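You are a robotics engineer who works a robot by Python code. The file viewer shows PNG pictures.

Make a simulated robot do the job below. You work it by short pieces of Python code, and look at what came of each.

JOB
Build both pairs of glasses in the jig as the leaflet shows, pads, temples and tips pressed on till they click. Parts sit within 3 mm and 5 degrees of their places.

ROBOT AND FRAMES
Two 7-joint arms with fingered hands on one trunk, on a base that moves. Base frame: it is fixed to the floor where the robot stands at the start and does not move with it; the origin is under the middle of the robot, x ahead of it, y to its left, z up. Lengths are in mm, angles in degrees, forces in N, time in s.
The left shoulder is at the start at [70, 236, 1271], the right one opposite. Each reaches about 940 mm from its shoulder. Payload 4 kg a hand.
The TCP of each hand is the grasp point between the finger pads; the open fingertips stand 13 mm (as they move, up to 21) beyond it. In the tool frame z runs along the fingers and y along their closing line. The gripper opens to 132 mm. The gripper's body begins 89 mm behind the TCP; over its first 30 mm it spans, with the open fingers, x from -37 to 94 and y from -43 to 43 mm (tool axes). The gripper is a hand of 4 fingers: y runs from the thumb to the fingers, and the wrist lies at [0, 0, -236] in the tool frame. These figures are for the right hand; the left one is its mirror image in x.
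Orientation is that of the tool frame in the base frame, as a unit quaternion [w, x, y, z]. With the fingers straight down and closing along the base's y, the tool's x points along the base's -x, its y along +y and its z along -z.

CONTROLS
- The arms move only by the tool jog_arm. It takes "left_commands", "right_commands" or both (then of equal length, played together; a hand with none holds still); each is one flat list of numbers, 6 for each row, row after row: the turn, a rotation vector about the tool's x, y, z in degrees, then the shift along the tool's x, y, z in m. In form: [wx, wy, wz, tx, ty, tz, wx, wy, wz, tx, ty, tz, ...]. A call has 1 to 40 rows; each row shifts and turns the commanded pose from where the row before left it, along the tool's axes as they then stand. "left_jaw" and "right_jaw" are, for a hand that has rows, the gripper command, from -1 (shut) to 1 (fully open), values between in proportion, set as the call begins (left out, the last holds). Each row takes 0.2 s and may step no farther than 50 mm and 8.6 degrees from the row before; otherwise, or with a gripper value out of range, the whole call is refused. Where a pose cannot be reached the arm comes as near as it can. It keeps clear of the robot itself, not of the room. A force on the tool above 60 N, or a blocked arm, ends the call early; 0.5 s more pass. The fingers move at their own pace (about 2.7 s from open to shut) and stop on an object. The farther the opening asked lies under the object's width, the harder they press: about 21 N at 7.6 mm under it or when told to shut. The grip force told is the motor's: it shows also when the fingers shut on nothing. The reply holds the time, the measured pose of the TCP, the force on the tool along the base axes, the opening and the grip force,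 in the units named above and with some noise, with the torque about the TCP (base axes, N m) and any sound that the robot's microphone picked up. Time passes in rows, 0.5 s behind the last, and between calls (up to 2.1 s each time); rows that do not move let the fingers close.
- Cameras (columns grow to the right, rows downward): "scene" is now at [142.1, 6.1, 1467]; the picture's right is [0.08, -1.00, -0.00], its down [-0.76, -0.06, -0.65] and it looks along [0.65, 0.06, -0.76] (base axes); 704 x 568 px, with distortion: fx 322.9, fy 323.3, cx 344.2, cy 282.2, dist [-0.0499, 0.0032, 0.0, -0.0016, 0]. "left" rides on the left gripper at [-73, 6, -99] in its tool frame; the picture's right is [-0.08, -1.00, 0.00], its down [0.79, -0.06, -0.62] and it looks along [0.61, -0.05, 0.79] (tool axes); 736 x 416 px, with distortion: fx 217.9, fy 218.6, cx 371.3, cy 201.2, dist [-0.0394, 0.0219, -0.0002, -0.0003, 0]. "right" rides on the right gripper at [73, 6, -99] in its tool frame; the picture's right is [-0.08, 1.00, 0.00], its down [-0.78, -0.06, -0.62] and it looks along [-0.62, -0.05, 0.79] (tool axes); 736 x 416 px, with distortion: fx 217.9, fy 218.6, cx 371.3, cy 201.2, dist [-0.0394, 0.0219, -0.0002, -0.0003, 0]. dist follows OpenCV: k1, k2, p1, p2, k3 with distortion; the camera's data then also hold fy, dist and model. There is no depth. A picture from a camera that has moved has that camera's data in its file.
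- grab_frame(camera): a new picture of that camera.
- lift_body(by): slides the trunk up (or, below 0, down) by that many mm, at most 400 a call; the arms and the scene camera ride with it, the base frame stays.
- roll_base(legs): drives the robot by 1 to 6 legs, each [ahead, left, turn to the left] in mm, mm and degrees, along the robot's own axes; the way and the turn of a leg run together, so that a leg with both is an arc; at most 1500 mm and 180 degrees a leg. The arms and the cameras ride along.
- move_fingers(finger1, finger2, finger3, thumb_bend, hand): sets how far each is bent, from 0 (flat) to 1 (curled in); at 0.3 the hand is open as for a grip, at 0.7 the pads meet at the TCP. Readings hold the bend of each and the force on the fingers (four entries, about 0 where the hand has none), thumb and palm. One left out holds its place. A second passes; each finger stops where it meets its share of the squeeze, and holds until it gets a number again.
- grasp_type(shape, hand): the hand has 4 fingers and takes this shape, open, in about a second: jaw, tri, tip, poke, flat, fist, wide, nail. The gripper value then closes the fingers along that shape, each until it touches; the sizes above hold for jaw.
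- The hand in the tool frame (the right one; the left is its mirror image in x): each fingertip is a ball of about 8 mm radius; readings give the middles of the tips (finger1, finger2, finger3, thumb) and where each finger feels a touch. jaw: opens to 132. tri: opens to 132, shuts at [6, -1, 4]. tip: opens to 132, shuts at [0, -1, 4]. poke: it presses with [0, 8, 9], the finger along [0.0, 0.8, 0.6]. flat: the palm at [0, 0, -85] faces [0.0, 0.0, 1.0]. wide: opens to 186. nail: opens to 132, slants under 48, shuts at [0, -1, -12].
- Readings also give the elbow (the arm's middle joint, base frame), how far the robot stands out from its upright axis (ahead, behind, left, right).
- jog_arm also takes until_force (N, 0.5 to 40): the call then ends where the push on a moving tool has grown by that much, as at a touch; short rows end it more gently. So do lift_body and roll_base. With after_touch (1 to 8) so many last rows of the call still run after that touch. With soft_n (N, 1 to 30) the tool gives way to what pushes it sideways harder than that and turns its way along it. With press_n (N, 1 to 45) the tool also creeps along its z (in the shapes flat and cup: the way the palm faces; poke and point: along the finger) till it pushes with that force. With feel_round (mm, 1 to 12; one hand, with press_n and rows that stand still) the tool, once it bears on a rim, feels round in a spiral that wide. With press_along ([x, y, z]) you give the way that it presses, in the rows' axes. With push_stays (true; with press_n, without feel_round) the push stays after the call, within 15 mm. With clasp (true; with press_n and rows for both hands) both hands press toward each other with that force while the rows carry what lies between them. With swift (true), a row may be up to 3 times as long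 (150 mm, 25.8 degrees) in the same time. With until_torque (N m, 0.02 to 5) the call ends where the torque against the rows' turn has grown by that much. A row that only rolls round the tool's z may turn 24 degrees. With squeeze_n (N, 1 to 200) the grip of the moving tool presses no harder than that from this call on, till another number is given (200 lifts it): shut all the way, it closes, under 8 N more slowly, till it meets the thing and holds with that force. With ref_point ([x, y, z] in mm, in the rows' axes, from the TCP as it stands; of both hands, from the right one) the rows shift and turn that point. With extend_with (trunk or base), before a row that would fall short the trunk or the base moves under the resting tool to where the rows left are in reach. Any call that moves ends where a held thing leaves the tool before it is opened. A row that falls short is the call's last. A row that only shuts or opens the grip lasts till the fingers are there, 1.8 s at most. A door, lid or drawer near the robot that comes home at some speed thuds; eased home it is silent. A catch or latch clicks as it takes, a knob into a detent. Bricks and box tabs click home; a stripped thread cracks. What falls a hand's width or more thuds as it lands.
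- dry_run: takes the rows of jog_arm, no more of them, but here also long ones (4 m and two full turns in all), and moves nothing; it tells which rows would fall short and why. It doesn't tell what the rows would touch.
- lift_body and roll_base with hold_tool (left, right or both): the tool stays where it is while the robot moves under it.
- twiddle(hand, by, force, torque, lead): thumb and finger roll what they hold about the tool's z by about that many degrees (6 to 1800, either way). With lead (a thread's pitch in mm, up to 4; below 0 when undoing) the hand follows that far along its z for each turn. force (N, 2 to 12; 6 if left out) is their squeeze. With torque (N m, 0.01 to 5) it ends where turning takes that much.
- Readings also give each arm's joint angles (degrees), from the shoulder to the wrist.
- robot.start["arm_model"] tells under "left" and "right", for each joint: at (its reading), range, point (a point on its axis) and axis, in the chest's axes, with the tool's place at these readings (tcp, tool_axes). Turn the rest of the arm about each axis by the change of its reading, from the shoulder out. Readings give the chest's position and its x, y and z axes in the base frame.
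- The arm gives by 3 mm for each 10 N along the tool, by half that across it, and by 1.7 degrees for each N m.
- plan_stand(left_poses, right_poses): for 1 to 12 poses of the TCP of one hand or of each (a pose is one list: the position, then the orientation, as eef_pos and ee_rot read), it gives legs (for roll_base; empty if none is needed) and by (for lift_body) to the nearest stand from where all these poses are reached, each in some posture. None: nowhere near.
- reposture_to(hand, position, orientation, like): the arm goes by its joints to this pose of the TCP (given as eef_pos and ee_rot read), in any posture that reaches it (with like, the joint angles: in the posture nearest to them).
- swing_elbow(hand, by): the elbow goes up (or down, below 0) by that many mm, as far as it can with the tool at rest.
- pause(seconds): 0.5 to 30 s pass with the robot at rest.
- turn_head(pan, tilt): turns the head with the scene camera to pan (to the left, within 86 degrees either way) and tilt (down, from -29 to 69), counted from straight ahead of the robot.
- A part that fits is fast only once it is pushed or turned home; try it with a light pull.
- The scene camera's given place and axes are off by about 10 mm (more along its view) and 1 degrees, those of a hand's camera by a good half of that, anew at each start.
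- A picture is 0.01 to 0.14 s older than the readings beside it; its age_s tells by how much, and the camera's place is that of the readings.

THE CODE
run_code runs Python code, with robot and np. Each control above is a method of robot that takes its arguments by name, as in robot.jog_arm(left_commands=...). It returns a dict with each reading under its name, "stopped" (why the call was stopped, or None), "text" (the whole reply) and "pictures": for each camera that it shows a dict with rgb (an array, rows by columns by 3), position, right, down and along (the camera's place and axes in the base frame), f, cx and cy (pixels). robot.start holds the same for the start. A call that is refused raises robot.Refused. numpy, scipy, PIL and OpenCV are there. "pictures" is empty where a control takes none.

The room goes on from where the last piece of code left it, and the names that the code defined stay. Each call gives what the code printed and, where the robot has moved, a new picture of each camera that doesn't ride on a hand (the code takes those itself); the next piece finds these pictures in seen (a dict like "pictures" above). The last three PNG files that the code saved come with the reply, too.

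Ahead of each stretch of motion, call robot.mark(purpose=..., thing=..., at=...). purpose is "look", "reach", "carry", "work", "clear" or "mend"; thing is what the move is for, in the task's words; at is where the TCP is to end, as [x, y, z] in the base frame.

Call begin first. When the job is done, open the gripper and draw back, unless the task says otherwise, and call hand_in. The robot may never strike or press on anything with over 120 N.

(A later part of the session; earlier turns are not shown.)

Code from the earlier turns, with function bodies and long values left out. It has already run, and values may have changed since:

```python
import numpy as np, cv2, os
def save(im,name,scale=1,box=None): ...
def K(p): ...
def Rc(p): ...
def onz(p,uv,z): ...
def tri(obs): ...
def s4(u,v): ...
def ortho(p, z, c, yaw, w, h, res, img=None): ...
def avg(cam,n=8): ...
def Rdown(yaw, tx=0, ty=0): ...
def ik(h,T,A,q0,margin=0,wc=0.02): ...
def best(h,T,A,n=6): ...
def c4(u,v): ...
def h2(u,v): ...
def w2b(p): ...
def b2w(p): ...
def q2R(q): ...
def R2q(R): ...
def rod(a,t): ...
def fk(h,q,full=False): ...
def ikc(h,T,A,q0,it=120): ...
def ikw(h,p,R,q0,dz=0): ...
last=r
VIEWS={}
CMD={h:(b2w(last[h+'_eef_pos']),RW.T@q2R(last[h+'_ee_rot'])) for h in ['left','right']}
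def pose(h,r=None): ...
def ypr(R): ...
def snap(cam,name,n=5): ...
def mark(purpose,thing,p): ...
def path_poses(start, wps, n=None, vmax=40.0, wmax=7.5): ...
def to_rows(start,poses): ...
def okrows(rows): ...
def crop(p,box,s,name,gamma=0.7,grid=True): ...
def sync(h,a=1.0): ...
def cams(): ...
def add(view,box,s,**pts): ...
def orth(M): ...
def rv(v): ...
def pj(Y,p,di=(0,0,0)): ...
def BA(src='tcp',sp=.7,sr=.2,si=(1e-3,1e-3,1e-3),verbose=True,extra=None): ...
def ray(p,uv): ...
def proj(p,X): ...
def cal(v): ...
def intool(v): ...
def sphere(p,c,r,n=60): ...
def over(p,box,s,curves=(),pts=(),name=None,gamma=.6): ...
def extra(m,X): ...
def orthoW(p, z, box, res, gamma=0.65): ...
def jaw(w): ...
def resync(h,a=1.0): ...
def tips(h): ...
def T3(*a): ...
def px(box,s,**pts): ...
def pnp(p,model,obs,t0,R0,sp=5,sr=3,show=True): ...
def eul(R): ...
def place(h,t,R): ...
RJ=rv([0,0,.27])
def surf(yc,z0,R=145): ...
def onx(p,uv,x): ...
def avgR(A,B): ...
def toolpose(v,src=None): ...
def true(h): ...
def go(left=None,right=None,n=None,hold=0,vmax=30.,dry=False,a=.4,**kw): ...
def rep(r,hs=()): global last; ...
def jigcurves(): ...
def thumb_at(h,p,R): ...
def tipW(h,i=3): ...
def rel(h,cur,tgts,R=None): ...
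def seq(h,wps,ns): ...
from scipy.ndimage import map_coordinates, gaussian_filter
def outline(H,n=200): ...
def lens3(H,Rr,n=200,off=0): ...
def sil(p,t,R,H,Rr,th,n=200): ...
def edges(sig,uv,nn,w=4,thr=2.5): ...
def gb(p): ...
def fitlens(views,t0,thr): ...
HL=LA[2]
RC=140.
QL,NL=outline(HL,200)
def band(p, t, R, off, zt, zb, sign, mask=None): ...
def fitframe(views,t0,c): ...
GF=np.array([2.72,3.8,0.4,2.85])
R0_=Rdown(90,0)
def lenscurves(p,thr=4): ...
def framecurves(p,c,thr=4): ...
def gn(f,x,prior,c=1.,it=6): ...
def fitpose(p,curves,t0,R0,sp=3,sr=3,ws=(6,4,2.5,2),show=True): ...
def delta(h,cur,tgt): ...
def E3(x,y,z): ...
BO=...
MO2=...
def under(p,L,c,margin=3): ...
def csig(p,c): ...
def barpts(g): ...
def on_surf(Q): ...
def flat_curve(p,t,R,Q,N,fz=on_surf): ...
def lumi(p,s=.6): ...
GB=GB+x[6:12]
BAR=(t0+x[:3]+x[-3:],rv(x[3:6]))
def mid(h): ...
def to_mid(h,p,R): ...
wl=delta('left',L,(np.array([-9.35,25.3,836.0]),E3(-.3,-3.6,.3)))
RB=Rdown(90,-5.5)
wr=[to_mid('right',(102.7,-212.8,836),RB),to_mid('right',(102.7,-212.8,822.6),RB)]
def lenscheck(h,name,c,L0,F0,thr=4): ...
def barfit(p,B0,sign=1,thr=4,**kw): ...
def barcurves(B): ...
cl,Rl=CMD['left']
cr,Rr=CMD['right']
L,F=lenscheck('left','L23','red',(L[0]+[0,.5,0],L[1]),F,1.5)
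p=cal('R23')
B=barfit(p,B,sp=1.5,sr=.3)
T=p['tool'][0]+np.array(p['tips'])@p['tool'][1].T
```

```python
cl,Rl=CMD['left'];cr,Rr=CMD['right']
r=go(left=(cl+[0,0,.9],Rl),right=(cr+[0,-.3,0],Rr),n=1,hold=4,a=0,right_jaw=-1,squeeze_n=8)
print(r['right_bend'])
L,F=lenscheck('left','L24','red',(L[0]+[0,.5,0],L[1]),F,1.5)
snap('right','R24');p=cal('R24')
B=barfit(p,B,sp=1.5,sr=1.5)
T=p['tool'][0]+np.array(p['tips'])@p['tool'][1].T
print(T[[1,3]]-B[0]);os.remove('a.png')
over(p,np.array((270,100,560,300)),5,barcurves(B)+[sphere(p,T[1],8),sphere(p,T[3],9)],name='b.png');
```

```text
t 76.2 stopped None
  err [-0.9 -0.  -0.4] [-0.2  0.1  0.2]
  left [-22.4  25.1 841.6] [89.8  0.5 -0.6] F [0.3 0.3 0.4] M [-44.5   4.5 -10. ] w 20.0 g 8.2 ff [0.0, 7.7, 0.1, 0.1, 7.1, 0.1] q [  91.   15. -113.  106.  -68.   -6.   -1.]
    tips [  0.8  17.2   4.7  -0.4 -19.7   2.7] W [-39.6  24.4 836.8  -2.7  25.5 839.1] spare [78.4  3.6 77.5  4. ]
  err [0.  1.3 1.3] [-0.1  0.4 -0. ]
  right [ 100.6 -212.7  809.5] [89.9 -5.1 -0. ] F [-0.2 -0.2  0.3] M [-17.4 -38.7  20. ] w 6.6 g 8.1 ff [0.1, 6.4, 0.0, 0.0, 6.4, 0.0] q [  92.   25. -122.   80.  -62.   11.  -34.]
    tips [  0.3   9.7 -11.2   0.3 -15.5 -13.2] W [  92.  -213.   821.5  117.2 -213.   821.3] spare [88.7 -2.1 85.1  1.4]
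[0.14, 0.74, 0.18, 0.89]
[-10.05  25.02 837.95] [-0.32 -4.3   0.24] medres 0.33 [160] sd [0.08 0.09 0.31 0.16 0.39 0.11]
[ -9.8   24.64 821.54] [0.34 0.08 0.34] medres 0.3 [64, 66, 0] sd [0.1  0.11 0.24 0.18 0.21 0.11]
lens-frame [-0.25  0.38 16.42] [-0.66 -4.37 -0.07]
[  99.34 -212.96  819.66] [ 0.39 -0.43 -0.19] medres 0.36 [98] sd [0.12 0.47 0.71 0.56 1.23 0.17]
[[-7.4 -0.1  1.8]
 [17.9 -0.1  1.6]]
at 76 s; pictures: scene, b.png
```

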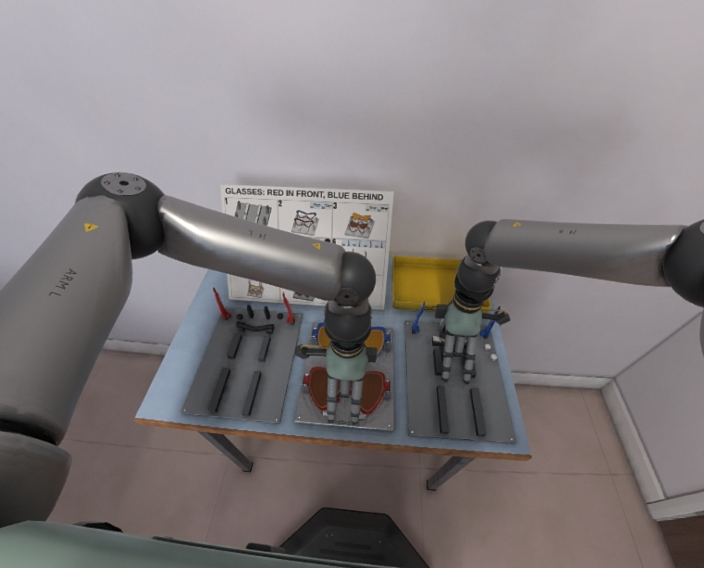

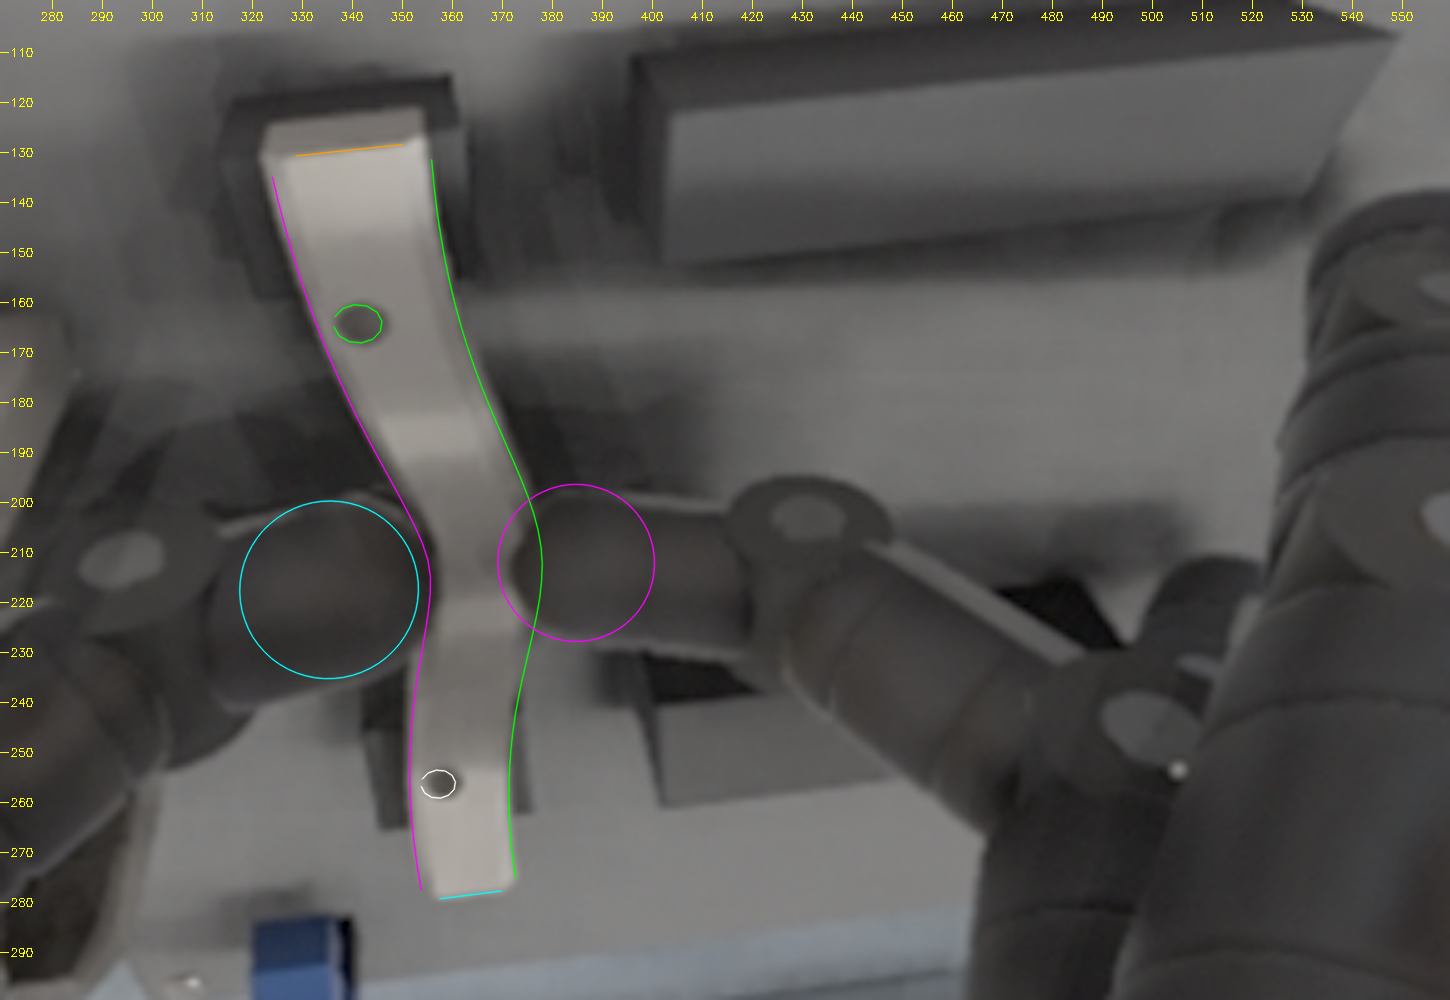

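```python
r=robot.move_fingers(finger1=0.0,finger3=0.0,hand='right');rep(r,['right']);print(r['right_bend'],r['right_finger forces'],r['right_fingertips'],r['right_shape'])
c,R=CMD['left']
mark('clear','the brown lens',c+[0,0,22])
w=[(c+[0,0,.3],R),(c+[0,0,.6],R),(c+[0,0,22],R)]
r=robot.jog_arm(left_commands=seq('left',w,[1,2,3])+[0]*6,left_jaw=jaw(30));rep(r,['left','right']);CMD['left']=w[-1]
print(r['right_bend'],r['right_finger forces'],r['right_fingertips'])
L,FRED=lenscheck('left','L25','red',(F[0]+[0,0,2.7],F[1]),F,1.5)
crop(VIEWS['L25'],(205,0,465,320),4.6,'b.png',.6);
```

```text
t 77.1 stopped None
  right [ 100.9 -212.6  809.1] [90.  -5.1 -0. ] F [ 0.3 -0.2  0. ] w 94.0 g 6.6
[0.12, 0.74, 0.17, 0.89] [0.0, 6.4, 0.3, 0.1, 6.3, 0.1] [[23.4, 90.9, -2.9], [0.3, 9.7, -11.2], [-23.4, 86.8, 0.3], [0.3, -15.5, -13.2]] fingers
t 79.5 stopped None
  left [-22.2  25.8 863.2] [89.8  0.6 -0.6] F [-0.4  0.  -0.5] w 27.6 g 0.0
  right [ 100.8 -212.6  809.2] [89.9 -5.1  0. ] F [ 0.3 -0.1 -0.7] w 95.1 g 6.7
[0.12, 0.74, 0.16, 0.89] [0.0, 6.4, 0.1, 0.0, 6.3, 0.0] [[22.5, 92.3, -3.8], [0.3, 9.7, -11.2], [-23.2, 86.6, -0.3], [0.3, -15.5, -13.2]]
[ -8.73  25.85 824.96] [0.11 0.61 0.63] medres 0.27 [159] sd [0.09 0.12 0.38 0.25 0.52 0.13]
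[ -9.09  25.21 822.3 ] [0.14 0.15 0.36] medres 0.18 [10, 124, 0] sd [0.09 0.11 0.22 0.16 0.22 0.11]
lens-frame [0.36 0.63 2.66] [-0.04  0.46  0.27]
at 80 s; pictures: scene, a.png, b.png
```

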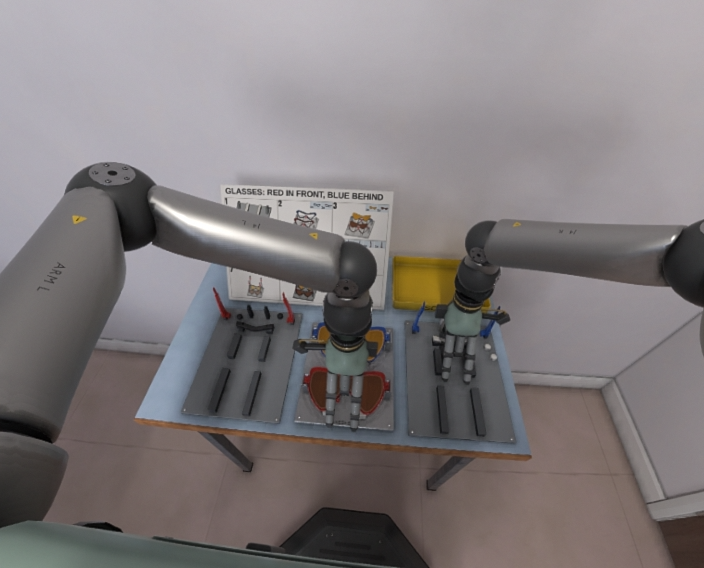

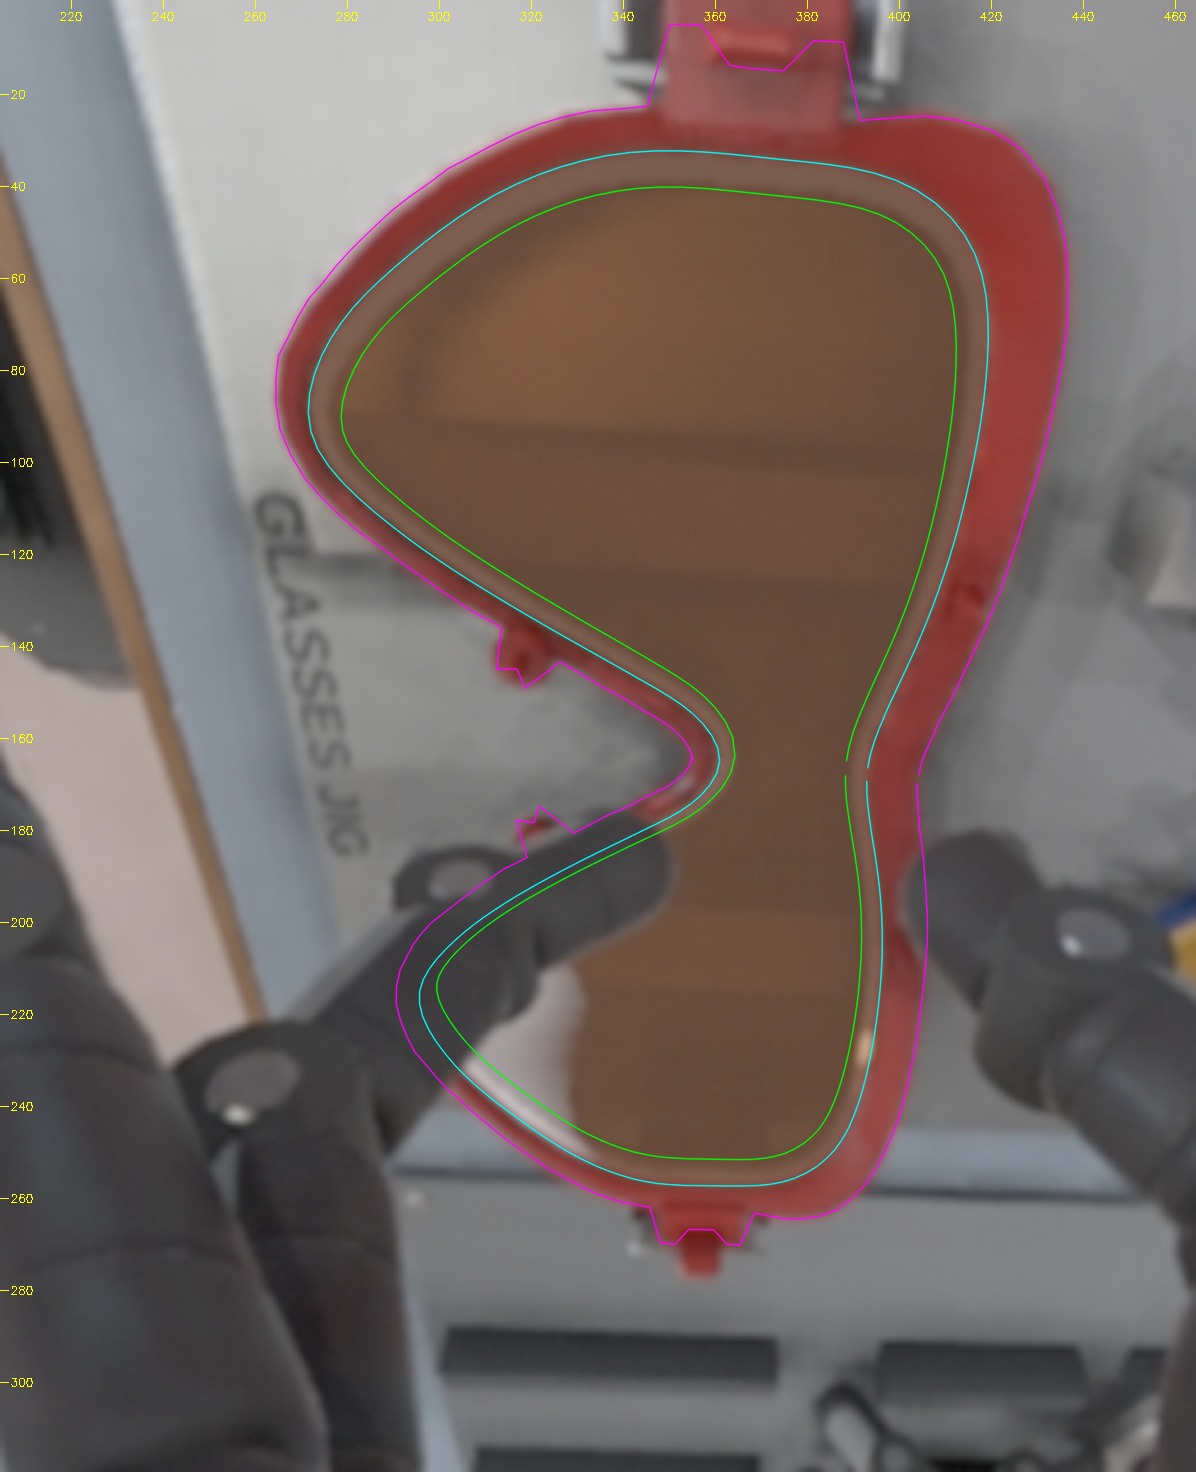

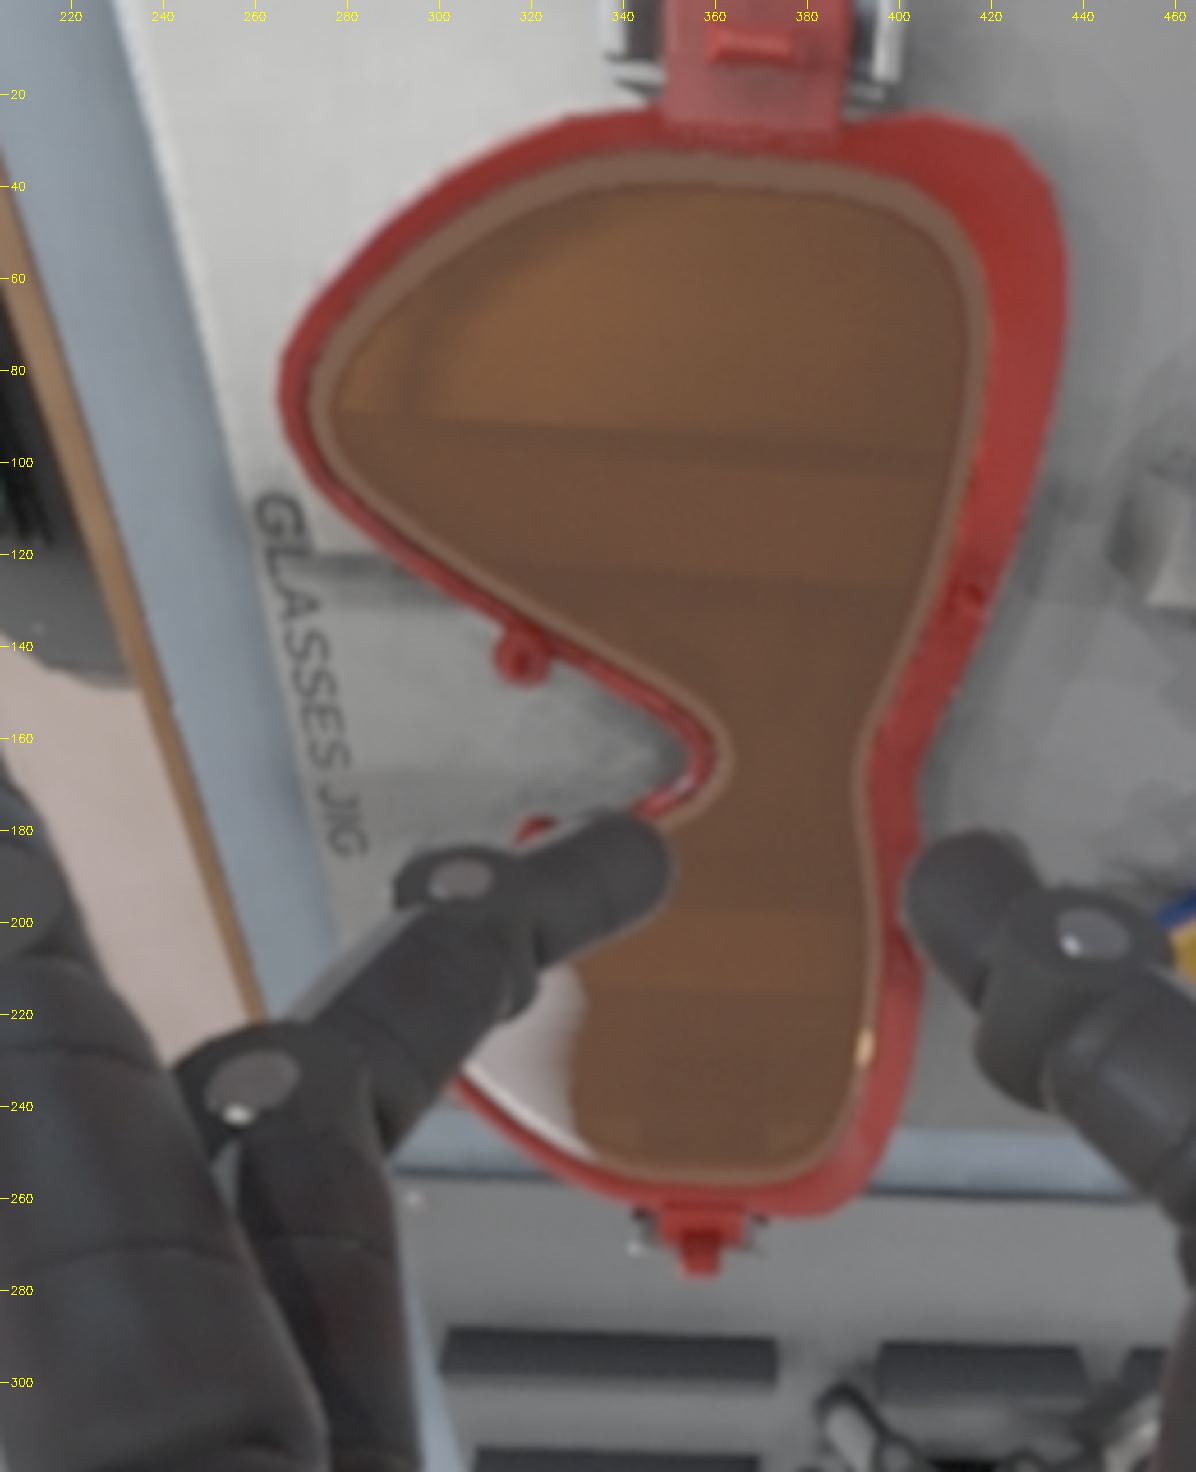

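```python
mark('carry','the white brow bar (the left hand heads for the black one)',(106,25.7,820))
r=robot.grasp_type(shape='nail',hand='left');rep(r)
for h in ['left','right']: resync(h,.6)
c=CMD['right'][0];RB2=Rdown(90,-7)
r=go(left=[((-12,60,885),R0_),((28,150,885),RB),((40,235,875),RB),((80,262,852),RB),((100,263.5,828),RB)],
     right=[(c+[-1,0,22],RB),((62,-205,858),RB),((38,-150,872),RB),((45,-65,876),RB2),((95,15,862),RB2),((106,25.7,834),RB2)],vmax=24,hold=2,left_jaw=jaw(24))
p=snap('right','R26'); save(p['rgb'],'r.png',2)
p=snap('left','L26'); save(p['rgb'],'l.png',2)
```

```text
t 80.4 stopped None
t 85.1 stopped None
  err [ 1.4 -0.9 -1.2] [0.1 0.1 0.3]
  left [101.4 262.6 826.8] [90.1 -5.4  0.3] F [0.8 0.1 0.1] M [ 10.7 -28.    0. ] w 24.3 g 0.1 ff [0.0, 0.1, 0.1, 0.0, 0.0, 0.1] q [  92.   36. -120.   80.  -65.   10.  -44.]
    tips [ -0.1  19.8 -10.9   0.  -22.5 -12.5] W [ 82.7 262.7 839.5 124.9 262.7 837.1] spare [103.8 -12.1 102.5 -12.4]
  err [-0.2 -0.4 -0.9] [ 0.1 -0.  -0.1]
  right [105.8  25.3 833.1] [90.1 -7.  -0.1] F [-0.5 -0.4 -0.5] M [56.1 21.3 10. ] w 95.0 g 6.1 ff [0.1, 6.4, 0.0, 0.0, 6.5, 0.0] q [  89.   -9. -120.   53.  -67.   23.  -24.]
    tips [  0.3   9.7 -11.2   0.3 -15.5 -13.2] W [ 97.6  25.  845.4 122.8  25.  844.3] spare [92.3 -3.8 86.6 -0.3]
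at 85 s; pictures: scene, r.png, l.png
```

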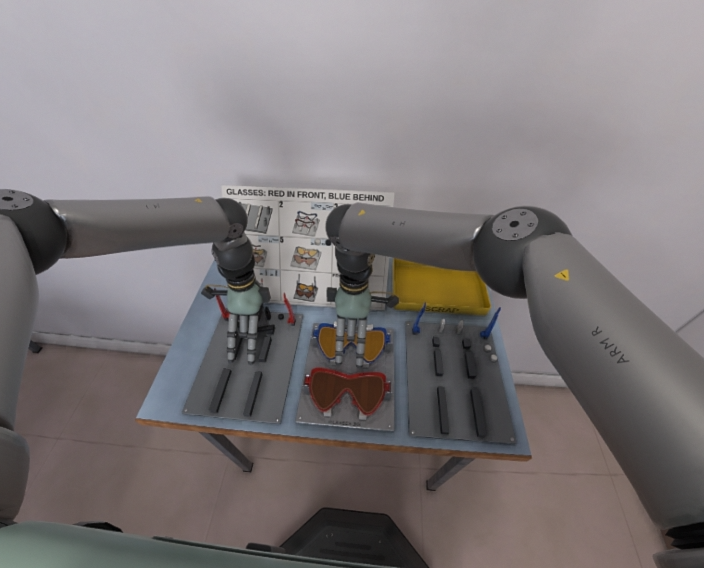

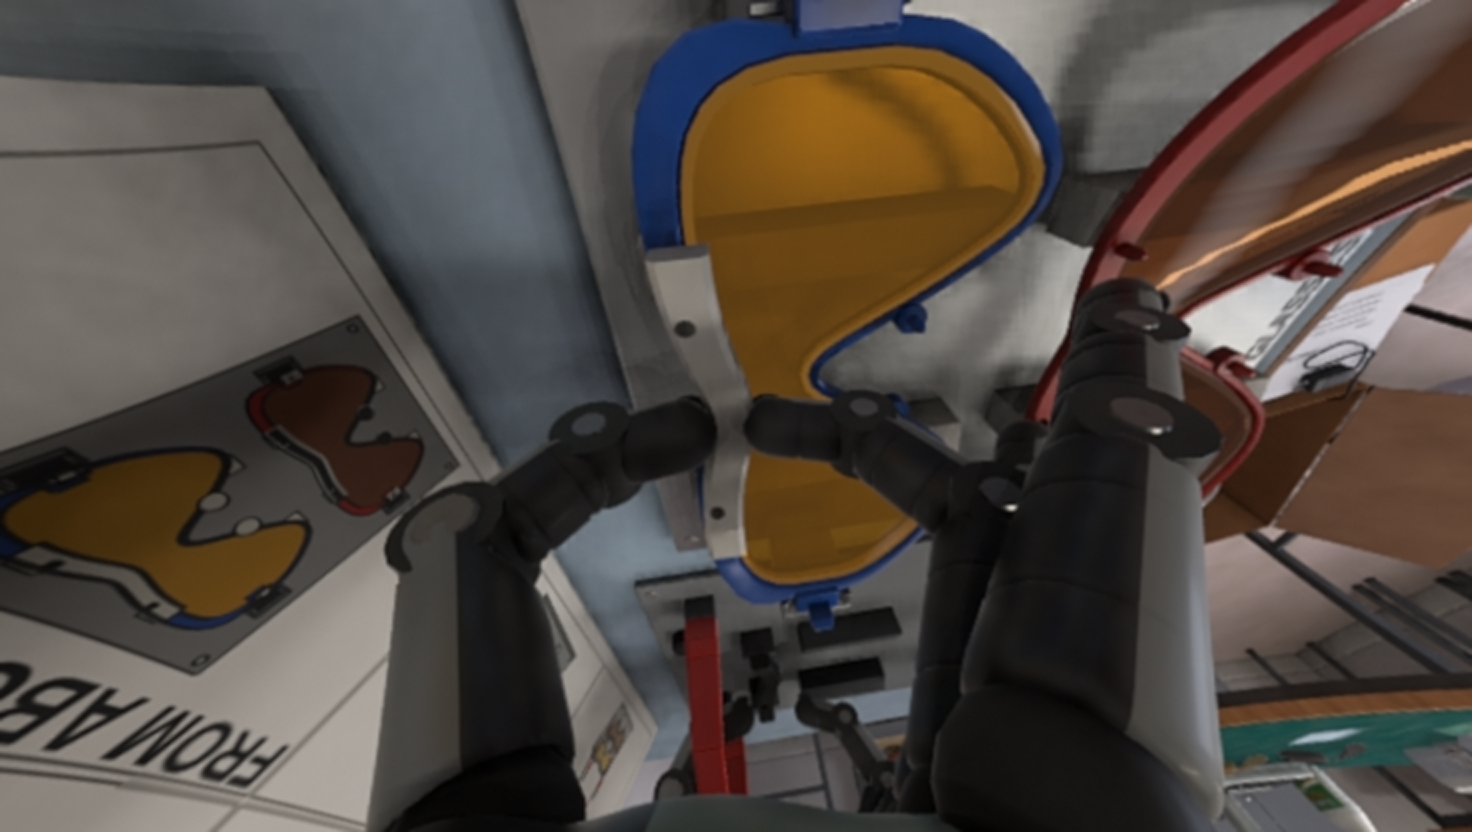

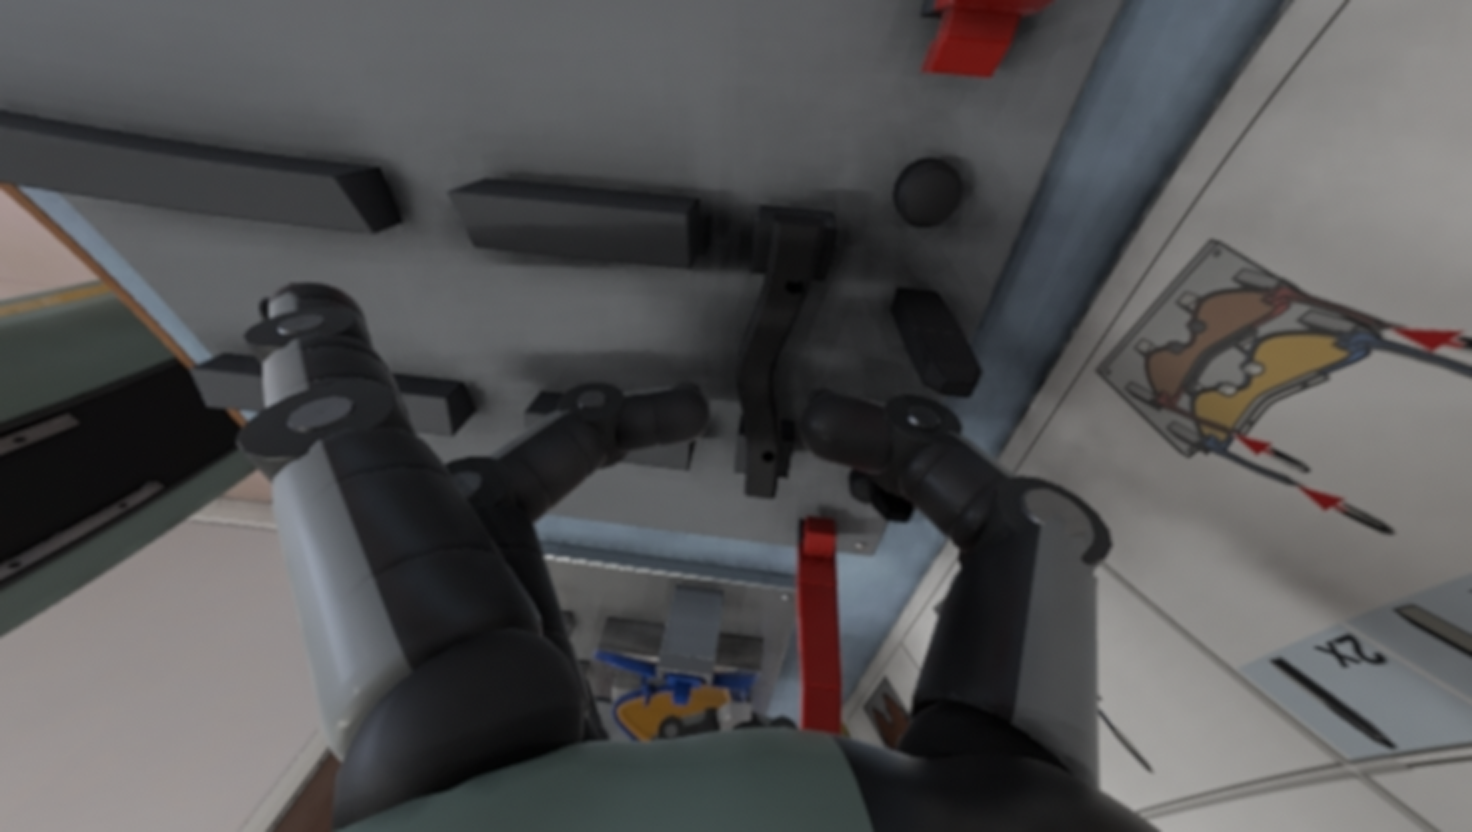

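```python
def circ(c,r,R=np.eye(3),n=24):
    a=np.linspace(0,2*np.pi,n);return np.array(c)+r*np.c_[np.cos(a),np.sin(a),0*a]@R.T
def pincurves(F,pins=None,r=1.4):
    C=[]
    for x,y,z0,z1 in pins or PINS:
        for s in [1,-1]:
            for z in [z0,z1]: C.append(circ(F[0]+F[1]@[x,s*y,z],r,F[1]))
    return C
PINS=[(10.3,30.2,6.2,11.2),(-51.5,16.3,4,9)]
def framefit(p,c,F0,sp=1.5,sr=.25,mask=None,show=True):
    sb=csig(p,c)
    if c=='red':
        im=p['rgb'].astype(float);sb=gaussian_filter(im[...,0]-im[...,1]*1.6+.6*im[...,2],.6)
    return fitpose(p,lambda p,t,R:[band(p,t,R,BO,GF[3],-GF[2],1)[:2]+(sb,4,MO2 if mask is None else MO2&mask)],F0[0],F0[1],sp=sp,sr=sr,ws=(6,4,3,2),show=show)
def tiles(items,s=10,hw=14,name='a.png',ncol=5,gamma=.55):
    ims=[]
    for p,X,cv_ in items:
        u=np.round(proj(p,X)[0]).astype(int);u=np.clip(u,[hw,hw],[736-hw,416-hw])
        ims.append(over(p,np.array([u[0]-hw,u[1]-hw,u[0]+hw,u[1]+hw]),s,cv_,gamma=gamma))
    while len(ims)%ncol: ims.append(ims[0]*0)
    save(np.vstack([np.hstack(ims[i:i+ncol]) for i in range(0,len(ims),ncol)]),name)
its=[]
FB0=(np.array([106.3,26,821.7]),RJ);FR0=(np.array([-9.3,25,821.5]),RJ)
for v,c,F0 in [('R9','blue',FB0),('R19','blue',FB0),('L20','blue',FB0),('L25','red',FR0),('R19','red',FR0)]:
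    p=cal(v);F=framefit(p,c,F0,sp=1,sr=.2)
    for x,y,z0,z1 in PINS:
        for s in [1,-1]: its.append((p,F[0]+F[1]@[x,s*y,(z0+z1)/2],pincurves(F)))
tiles(its,ncol=4)
```

```text
[106.33  26.87 821.72] [0.04 0.02 0.07] medres 0.14 [136] sd [0.08 0.09 0.19 0.13 0.18 0.09]
[105.28  26.35 821.71] [0.03 0.03 0.23] medres 0.11 [123] sd [0.08 0.1  0.19 0.14 0.18 0.1 ]
[106.81  25.68 821.38] [0.05 0.03 0.17] medres 0.17 [108] sd [0.26 0.18 0.25 0.15 0.17 0.13]
[ -9.11  25.19 822.36] [-0.03  0.07  0.32] medres 0.17 [124] sd [0.09 0.11 0.2  0.14 0.18 0.1 ]
[-10.89  25.56 822.16] [-0.03 -0.05  0.22] medres 0.26 [73] sd [0.38 0.37 0.56 0.18 0.17 0.16]
at 85 s; pictures: a.png
```

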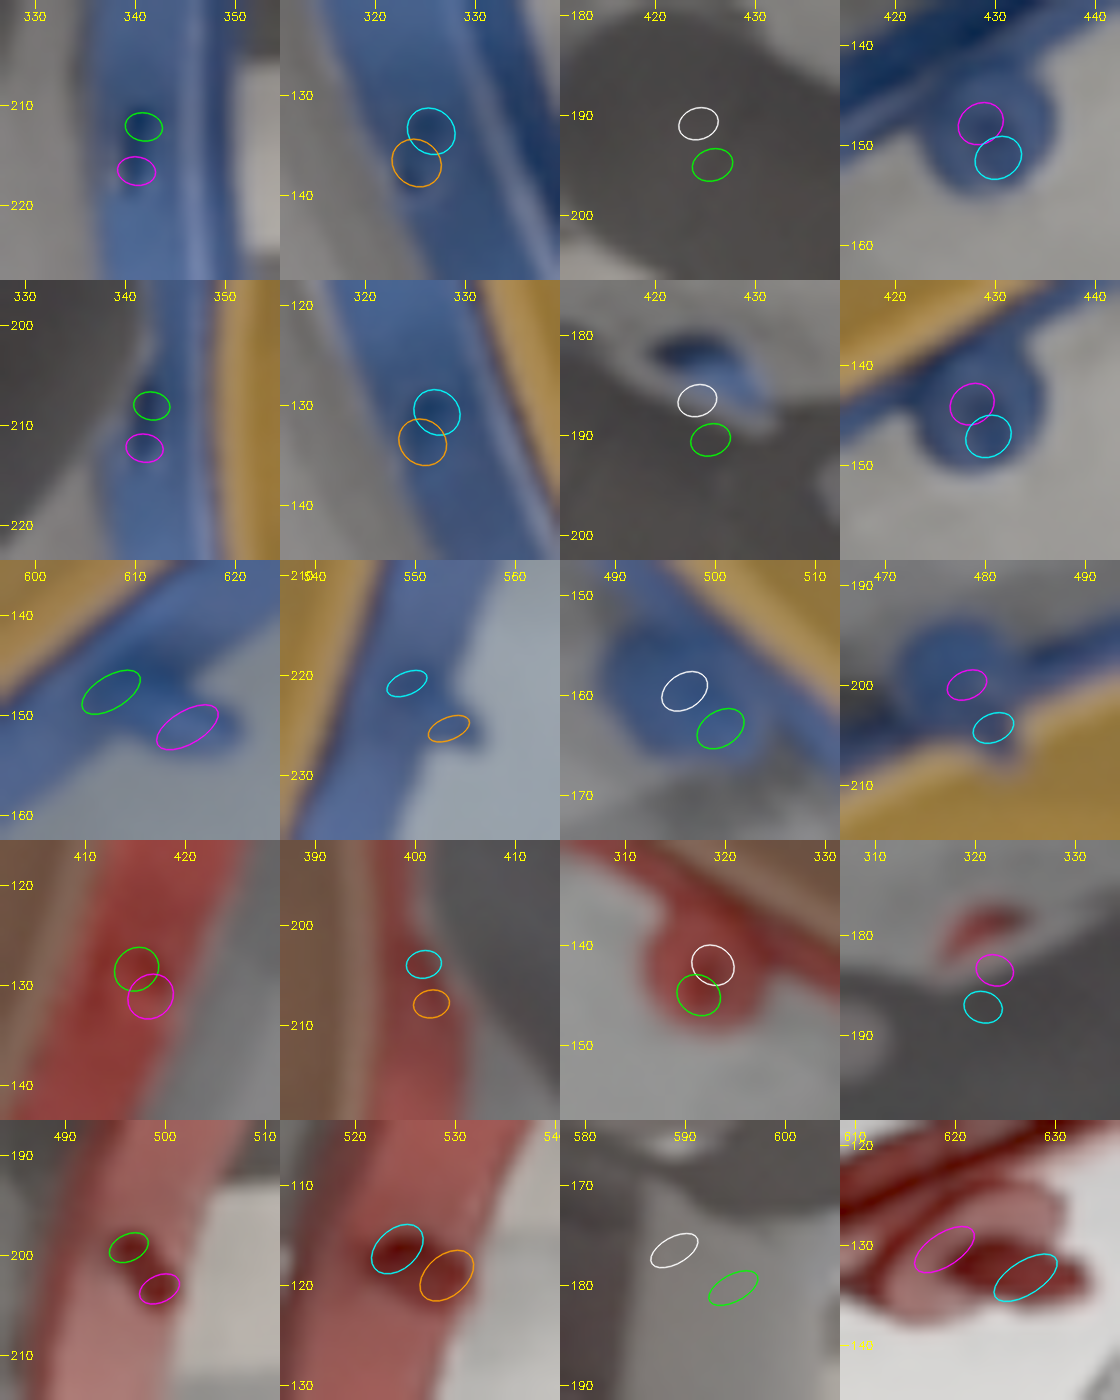

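```python
PINS=[(10.4,30.2,6.2,12),(-51.5,16.3,5.3,11.5)]
def blob(p,uv,rad,dark=True,sig=None):
    s=lumi(p,.5) if sig is None else sig;uv=np.array(uv,float)
    for i in range(5):
        g=np.mgrid[-rad:rad+.01:.25,-rad:rad+.01:.25].reshape(2,-1).T;g=g[np.linalg.norm(g,axis=1)<=rad]
        v=map_coordinates(s,[uv[1]+g[:,1],uv[0]+g[:,0]],order=1)*(-1 if dark else 1)
        ring=np.percentile(v[np.linalg.norm(g,axis=1)>rad*.8],70);w=np.clip(v-(ring+.35*(v.max()-ring)),0,None)
        uv=uv+(g*w[:,None]).sum(0)/w.sum()
    return uv
def holes(p,B):
    out=[]
    for s in [1,-1]:
        X=B[0]+B[1]@[10.1,s*30.26,3.3];u=proj(p,X)[0];d=np.linalg.norm(X-p['position'])
        u=blob(p,u,218*3.2/d);out.append(onz(p,u,X[2]))
    return np.array(out)
def barcheck(h,name,c,B0,F0,sign=1,new=True,thr=4,sr=(1,1.5,1.5)):
    if new: snap(h,name)
    p=cal(name);B=barfit(p,B0,sign,thr,sp=1.5,sr=sr)
    F=framefit(p,c,F0,mask=~((QL[:,0]>-5)&(np.abs(QL[:,1])<58)))
    Hh=holes(p,B);Pn=np.array([F[0]+F[1]@[10.4,s*30.2,12] for s in [1,-1]])
    with np.printoptions(precision=2): print('holes-pins (L,R)',Hh-Pn,'spacing',np.linalg.norm(Hh[0]-Hh[1]),'bar-frame',B[0]-F[0],eul(F[1].T@B[1]))
    u=proj(p,B[0])[0].astype(int)
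    over(p,np.array((u[0]-80,95,u[0]+80,320)),6,barcurves(B)+pincurves(F)+[band(p,*F,BO,GF[3],-GF[2],1)[2]],Hh,name='a.png')
    return B,F,Hh-Pn
t,R=true('right');t24,R24=cal('R24')['tool'];B0=(t+R@R24.T@(B[0]-t24),R@R24.T@B[1])
B,F,D=barcheck('right','R26','blue',B0,FB0,new=False)
p=cal('L26');BB=barfit(p,(np.array([100,263,819.]),np.eye(3)),-1,1.5,sp=(3,3,.7),sr=(.3,.3,2));print(holes(p,BB))
over(p,np.array((330,90,460,260)),7,barcurves(BB),holes(p,BB),name='b.png',gamma=.4);
```

```text
[104.93  25.25 842.92] [0.81 1.22 0.02] medres 0.33 [98] sd [0.11 0.42 0.64 0.51 1.19 0.15]
[106.26  26.2  822.12] [ 0.06 -0.01  0.24] medres 0.18 [81] sd [0.13 0.1  0.24 0.14 0.2  0.14]
holes-pins (L,R) [[-1.92 -1.03 12.28]
 [-1.79 -0.93 11.48]] spacing 60.30054041394564 bar-frame [-1.33 -0.95 20.8 ] [ 0.75  1.23 -0.23]
[ 98.92 263.83 818.48] [ 0.1  -0.01  0.83] medres 0.42 [90] sd [0.1  0.38 0.48 0.27 0.3  0.23]
[[108.7 294.  821.8]
 [109.  233.6 821.7]]
at 85 s; pictures: a.png, b.png
```

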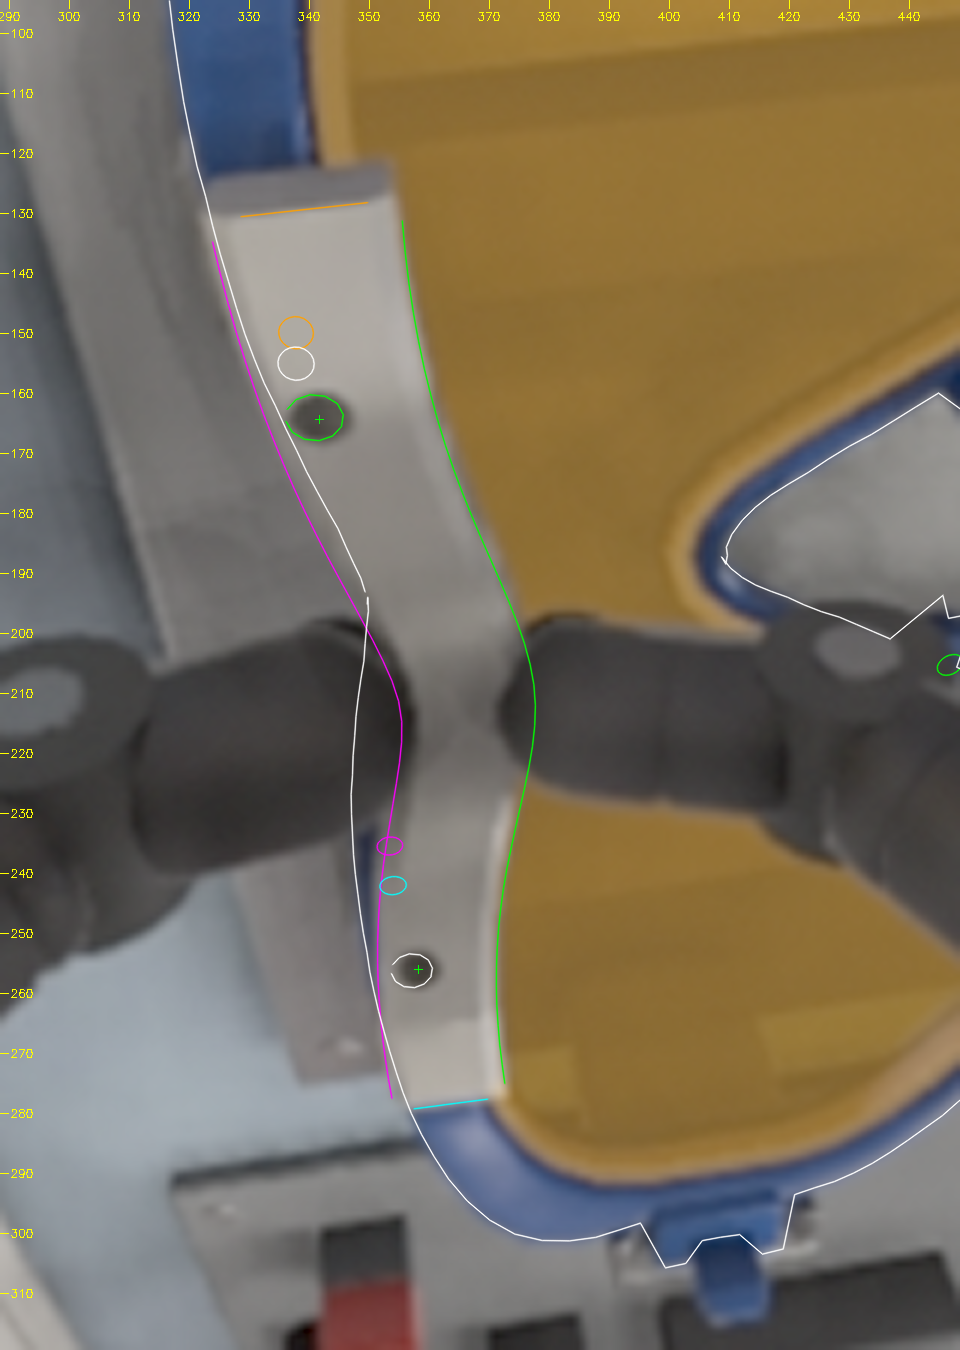

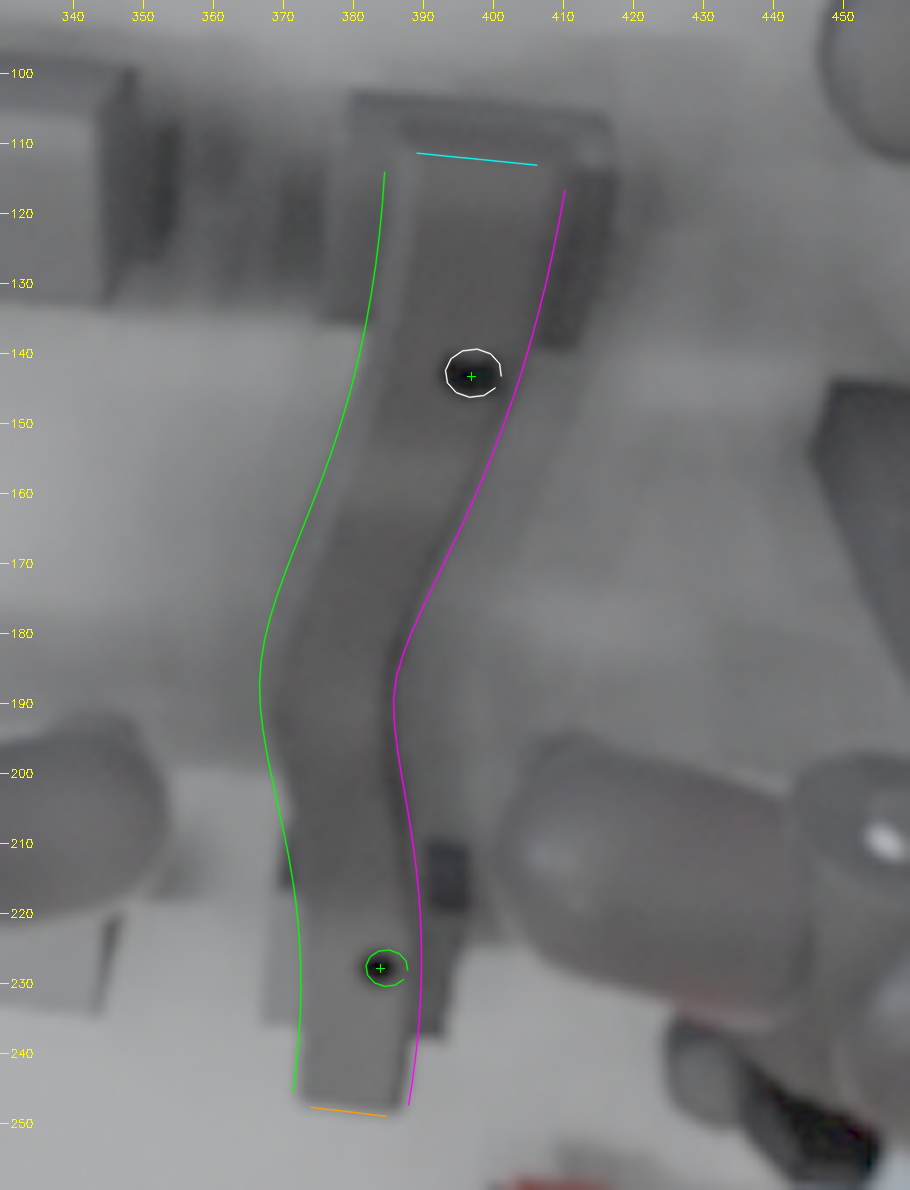

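```python
wr=delta('right',B,(B[0]+[1.85,1.0,-4.8],rv([-.5,0,.1])@B[1]))
RBl=Rdown(90.3,-4.5)
wl=to_mid('left',(100.9,263.8,821.3),RBl)
r=go(left=wl,right=wr,n=5,hold=1,a=0)
B,F,D=barcheck('right','R27','blue',(B[0]+[1.85,1.0,-4.8],rv([-.5,0,.1])@B[1]),F)
snap('left','L27');p=cal('L27');BB=barfit(p,BB,-1,1.5,sp=(3,3,.7),sr=(.3,.3,2));print(holes(p,BB))
T=p['tool'][0]+np.array(p['tips'])@p['tool'][1].T;print(T[[1,3]]-BB[0])
over(p,np.array((300,100,470,290)),6,barcurves(BB)+[sphere(p,T[1],8),sphere(p,T[3],9)],name='b.png',gamma=.45);
```

```text
t 86.4 stopped None
  err [-0.3 -0.3  0.6] [-0.1 -0.4  0.3]
  left [ 97.6 264.  811.1] [90.2 -4.9  0.3] F [ 0.2  1.2 -0.4] M [  7.1 -18.7  10. ] w 24.3 g 0.1 ff [0.0, 0.0, 0.1, 0.0, 0.0, 0.0] q [  90.   36. -120.   80.  -63.    8.  -44.]
    tips [ -0.1  19.8 -10.9   0.  -22.5 -12.5] W [ 78.7 264.1 823.6 121.  264.1 821.6] spare [103.8 -12.1 102.5 -12.4]
  err [-0.9 -0.4  0.4] [-0.1  0.   0. ]
  right [106.8  26.  829.2] [89.9 -7.   0.5] F [-1.1 -0.8 -0.4] M [  7.1 -18.7 -40. ] w 95.0 g 6.3 ff [0.1, 6.3, 0.0, 0.0, 6.5, 0.0] q [  88.  -11. -122.   51.  -67.   24.  -25.]
    tips [  0.3   9.7 -11.2   0.3 -15.5 -13.2] W [ 98.6  25.8 841.5 123.8  25.8 840.5] spare [92.3 -3.8 86.6 -0.3]
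[105.97  26.42 838.42] [ 0.64  0.82 -0.07] medres 0.32 [105] sd [0.1  0.42 0.65 0.52 1.17 0.15]
[105.78  25.72 821.71] [-0.04 -0.07  0.16] medres 0.19 [78] sd [0.13 0.11 0.24 0.14 0.2  0.13]
holes-pins (L,R) [[-0.36  0.66  8.21]
 [-0.29  0.79  7.49]] spacing 60.27961889215237 bar-frame [ 0.19  0.7  16.71] [ 0.68  0.89 -0.23]
[ 98.09 263.79 818.51] [ 0.1  -0.06  1.04] medres 0.34 [86] sd [0.1  0.36 0.44 0.26 0.3  0.2 ]
[[107.8 294.2 821.9]
 [108.4 233.4 821.8]]
[[-19.3   0.3   5.1]
 [ 22.9   0.3   3.1]]
at 86 s; pictures: scene, a.png, b.png
```

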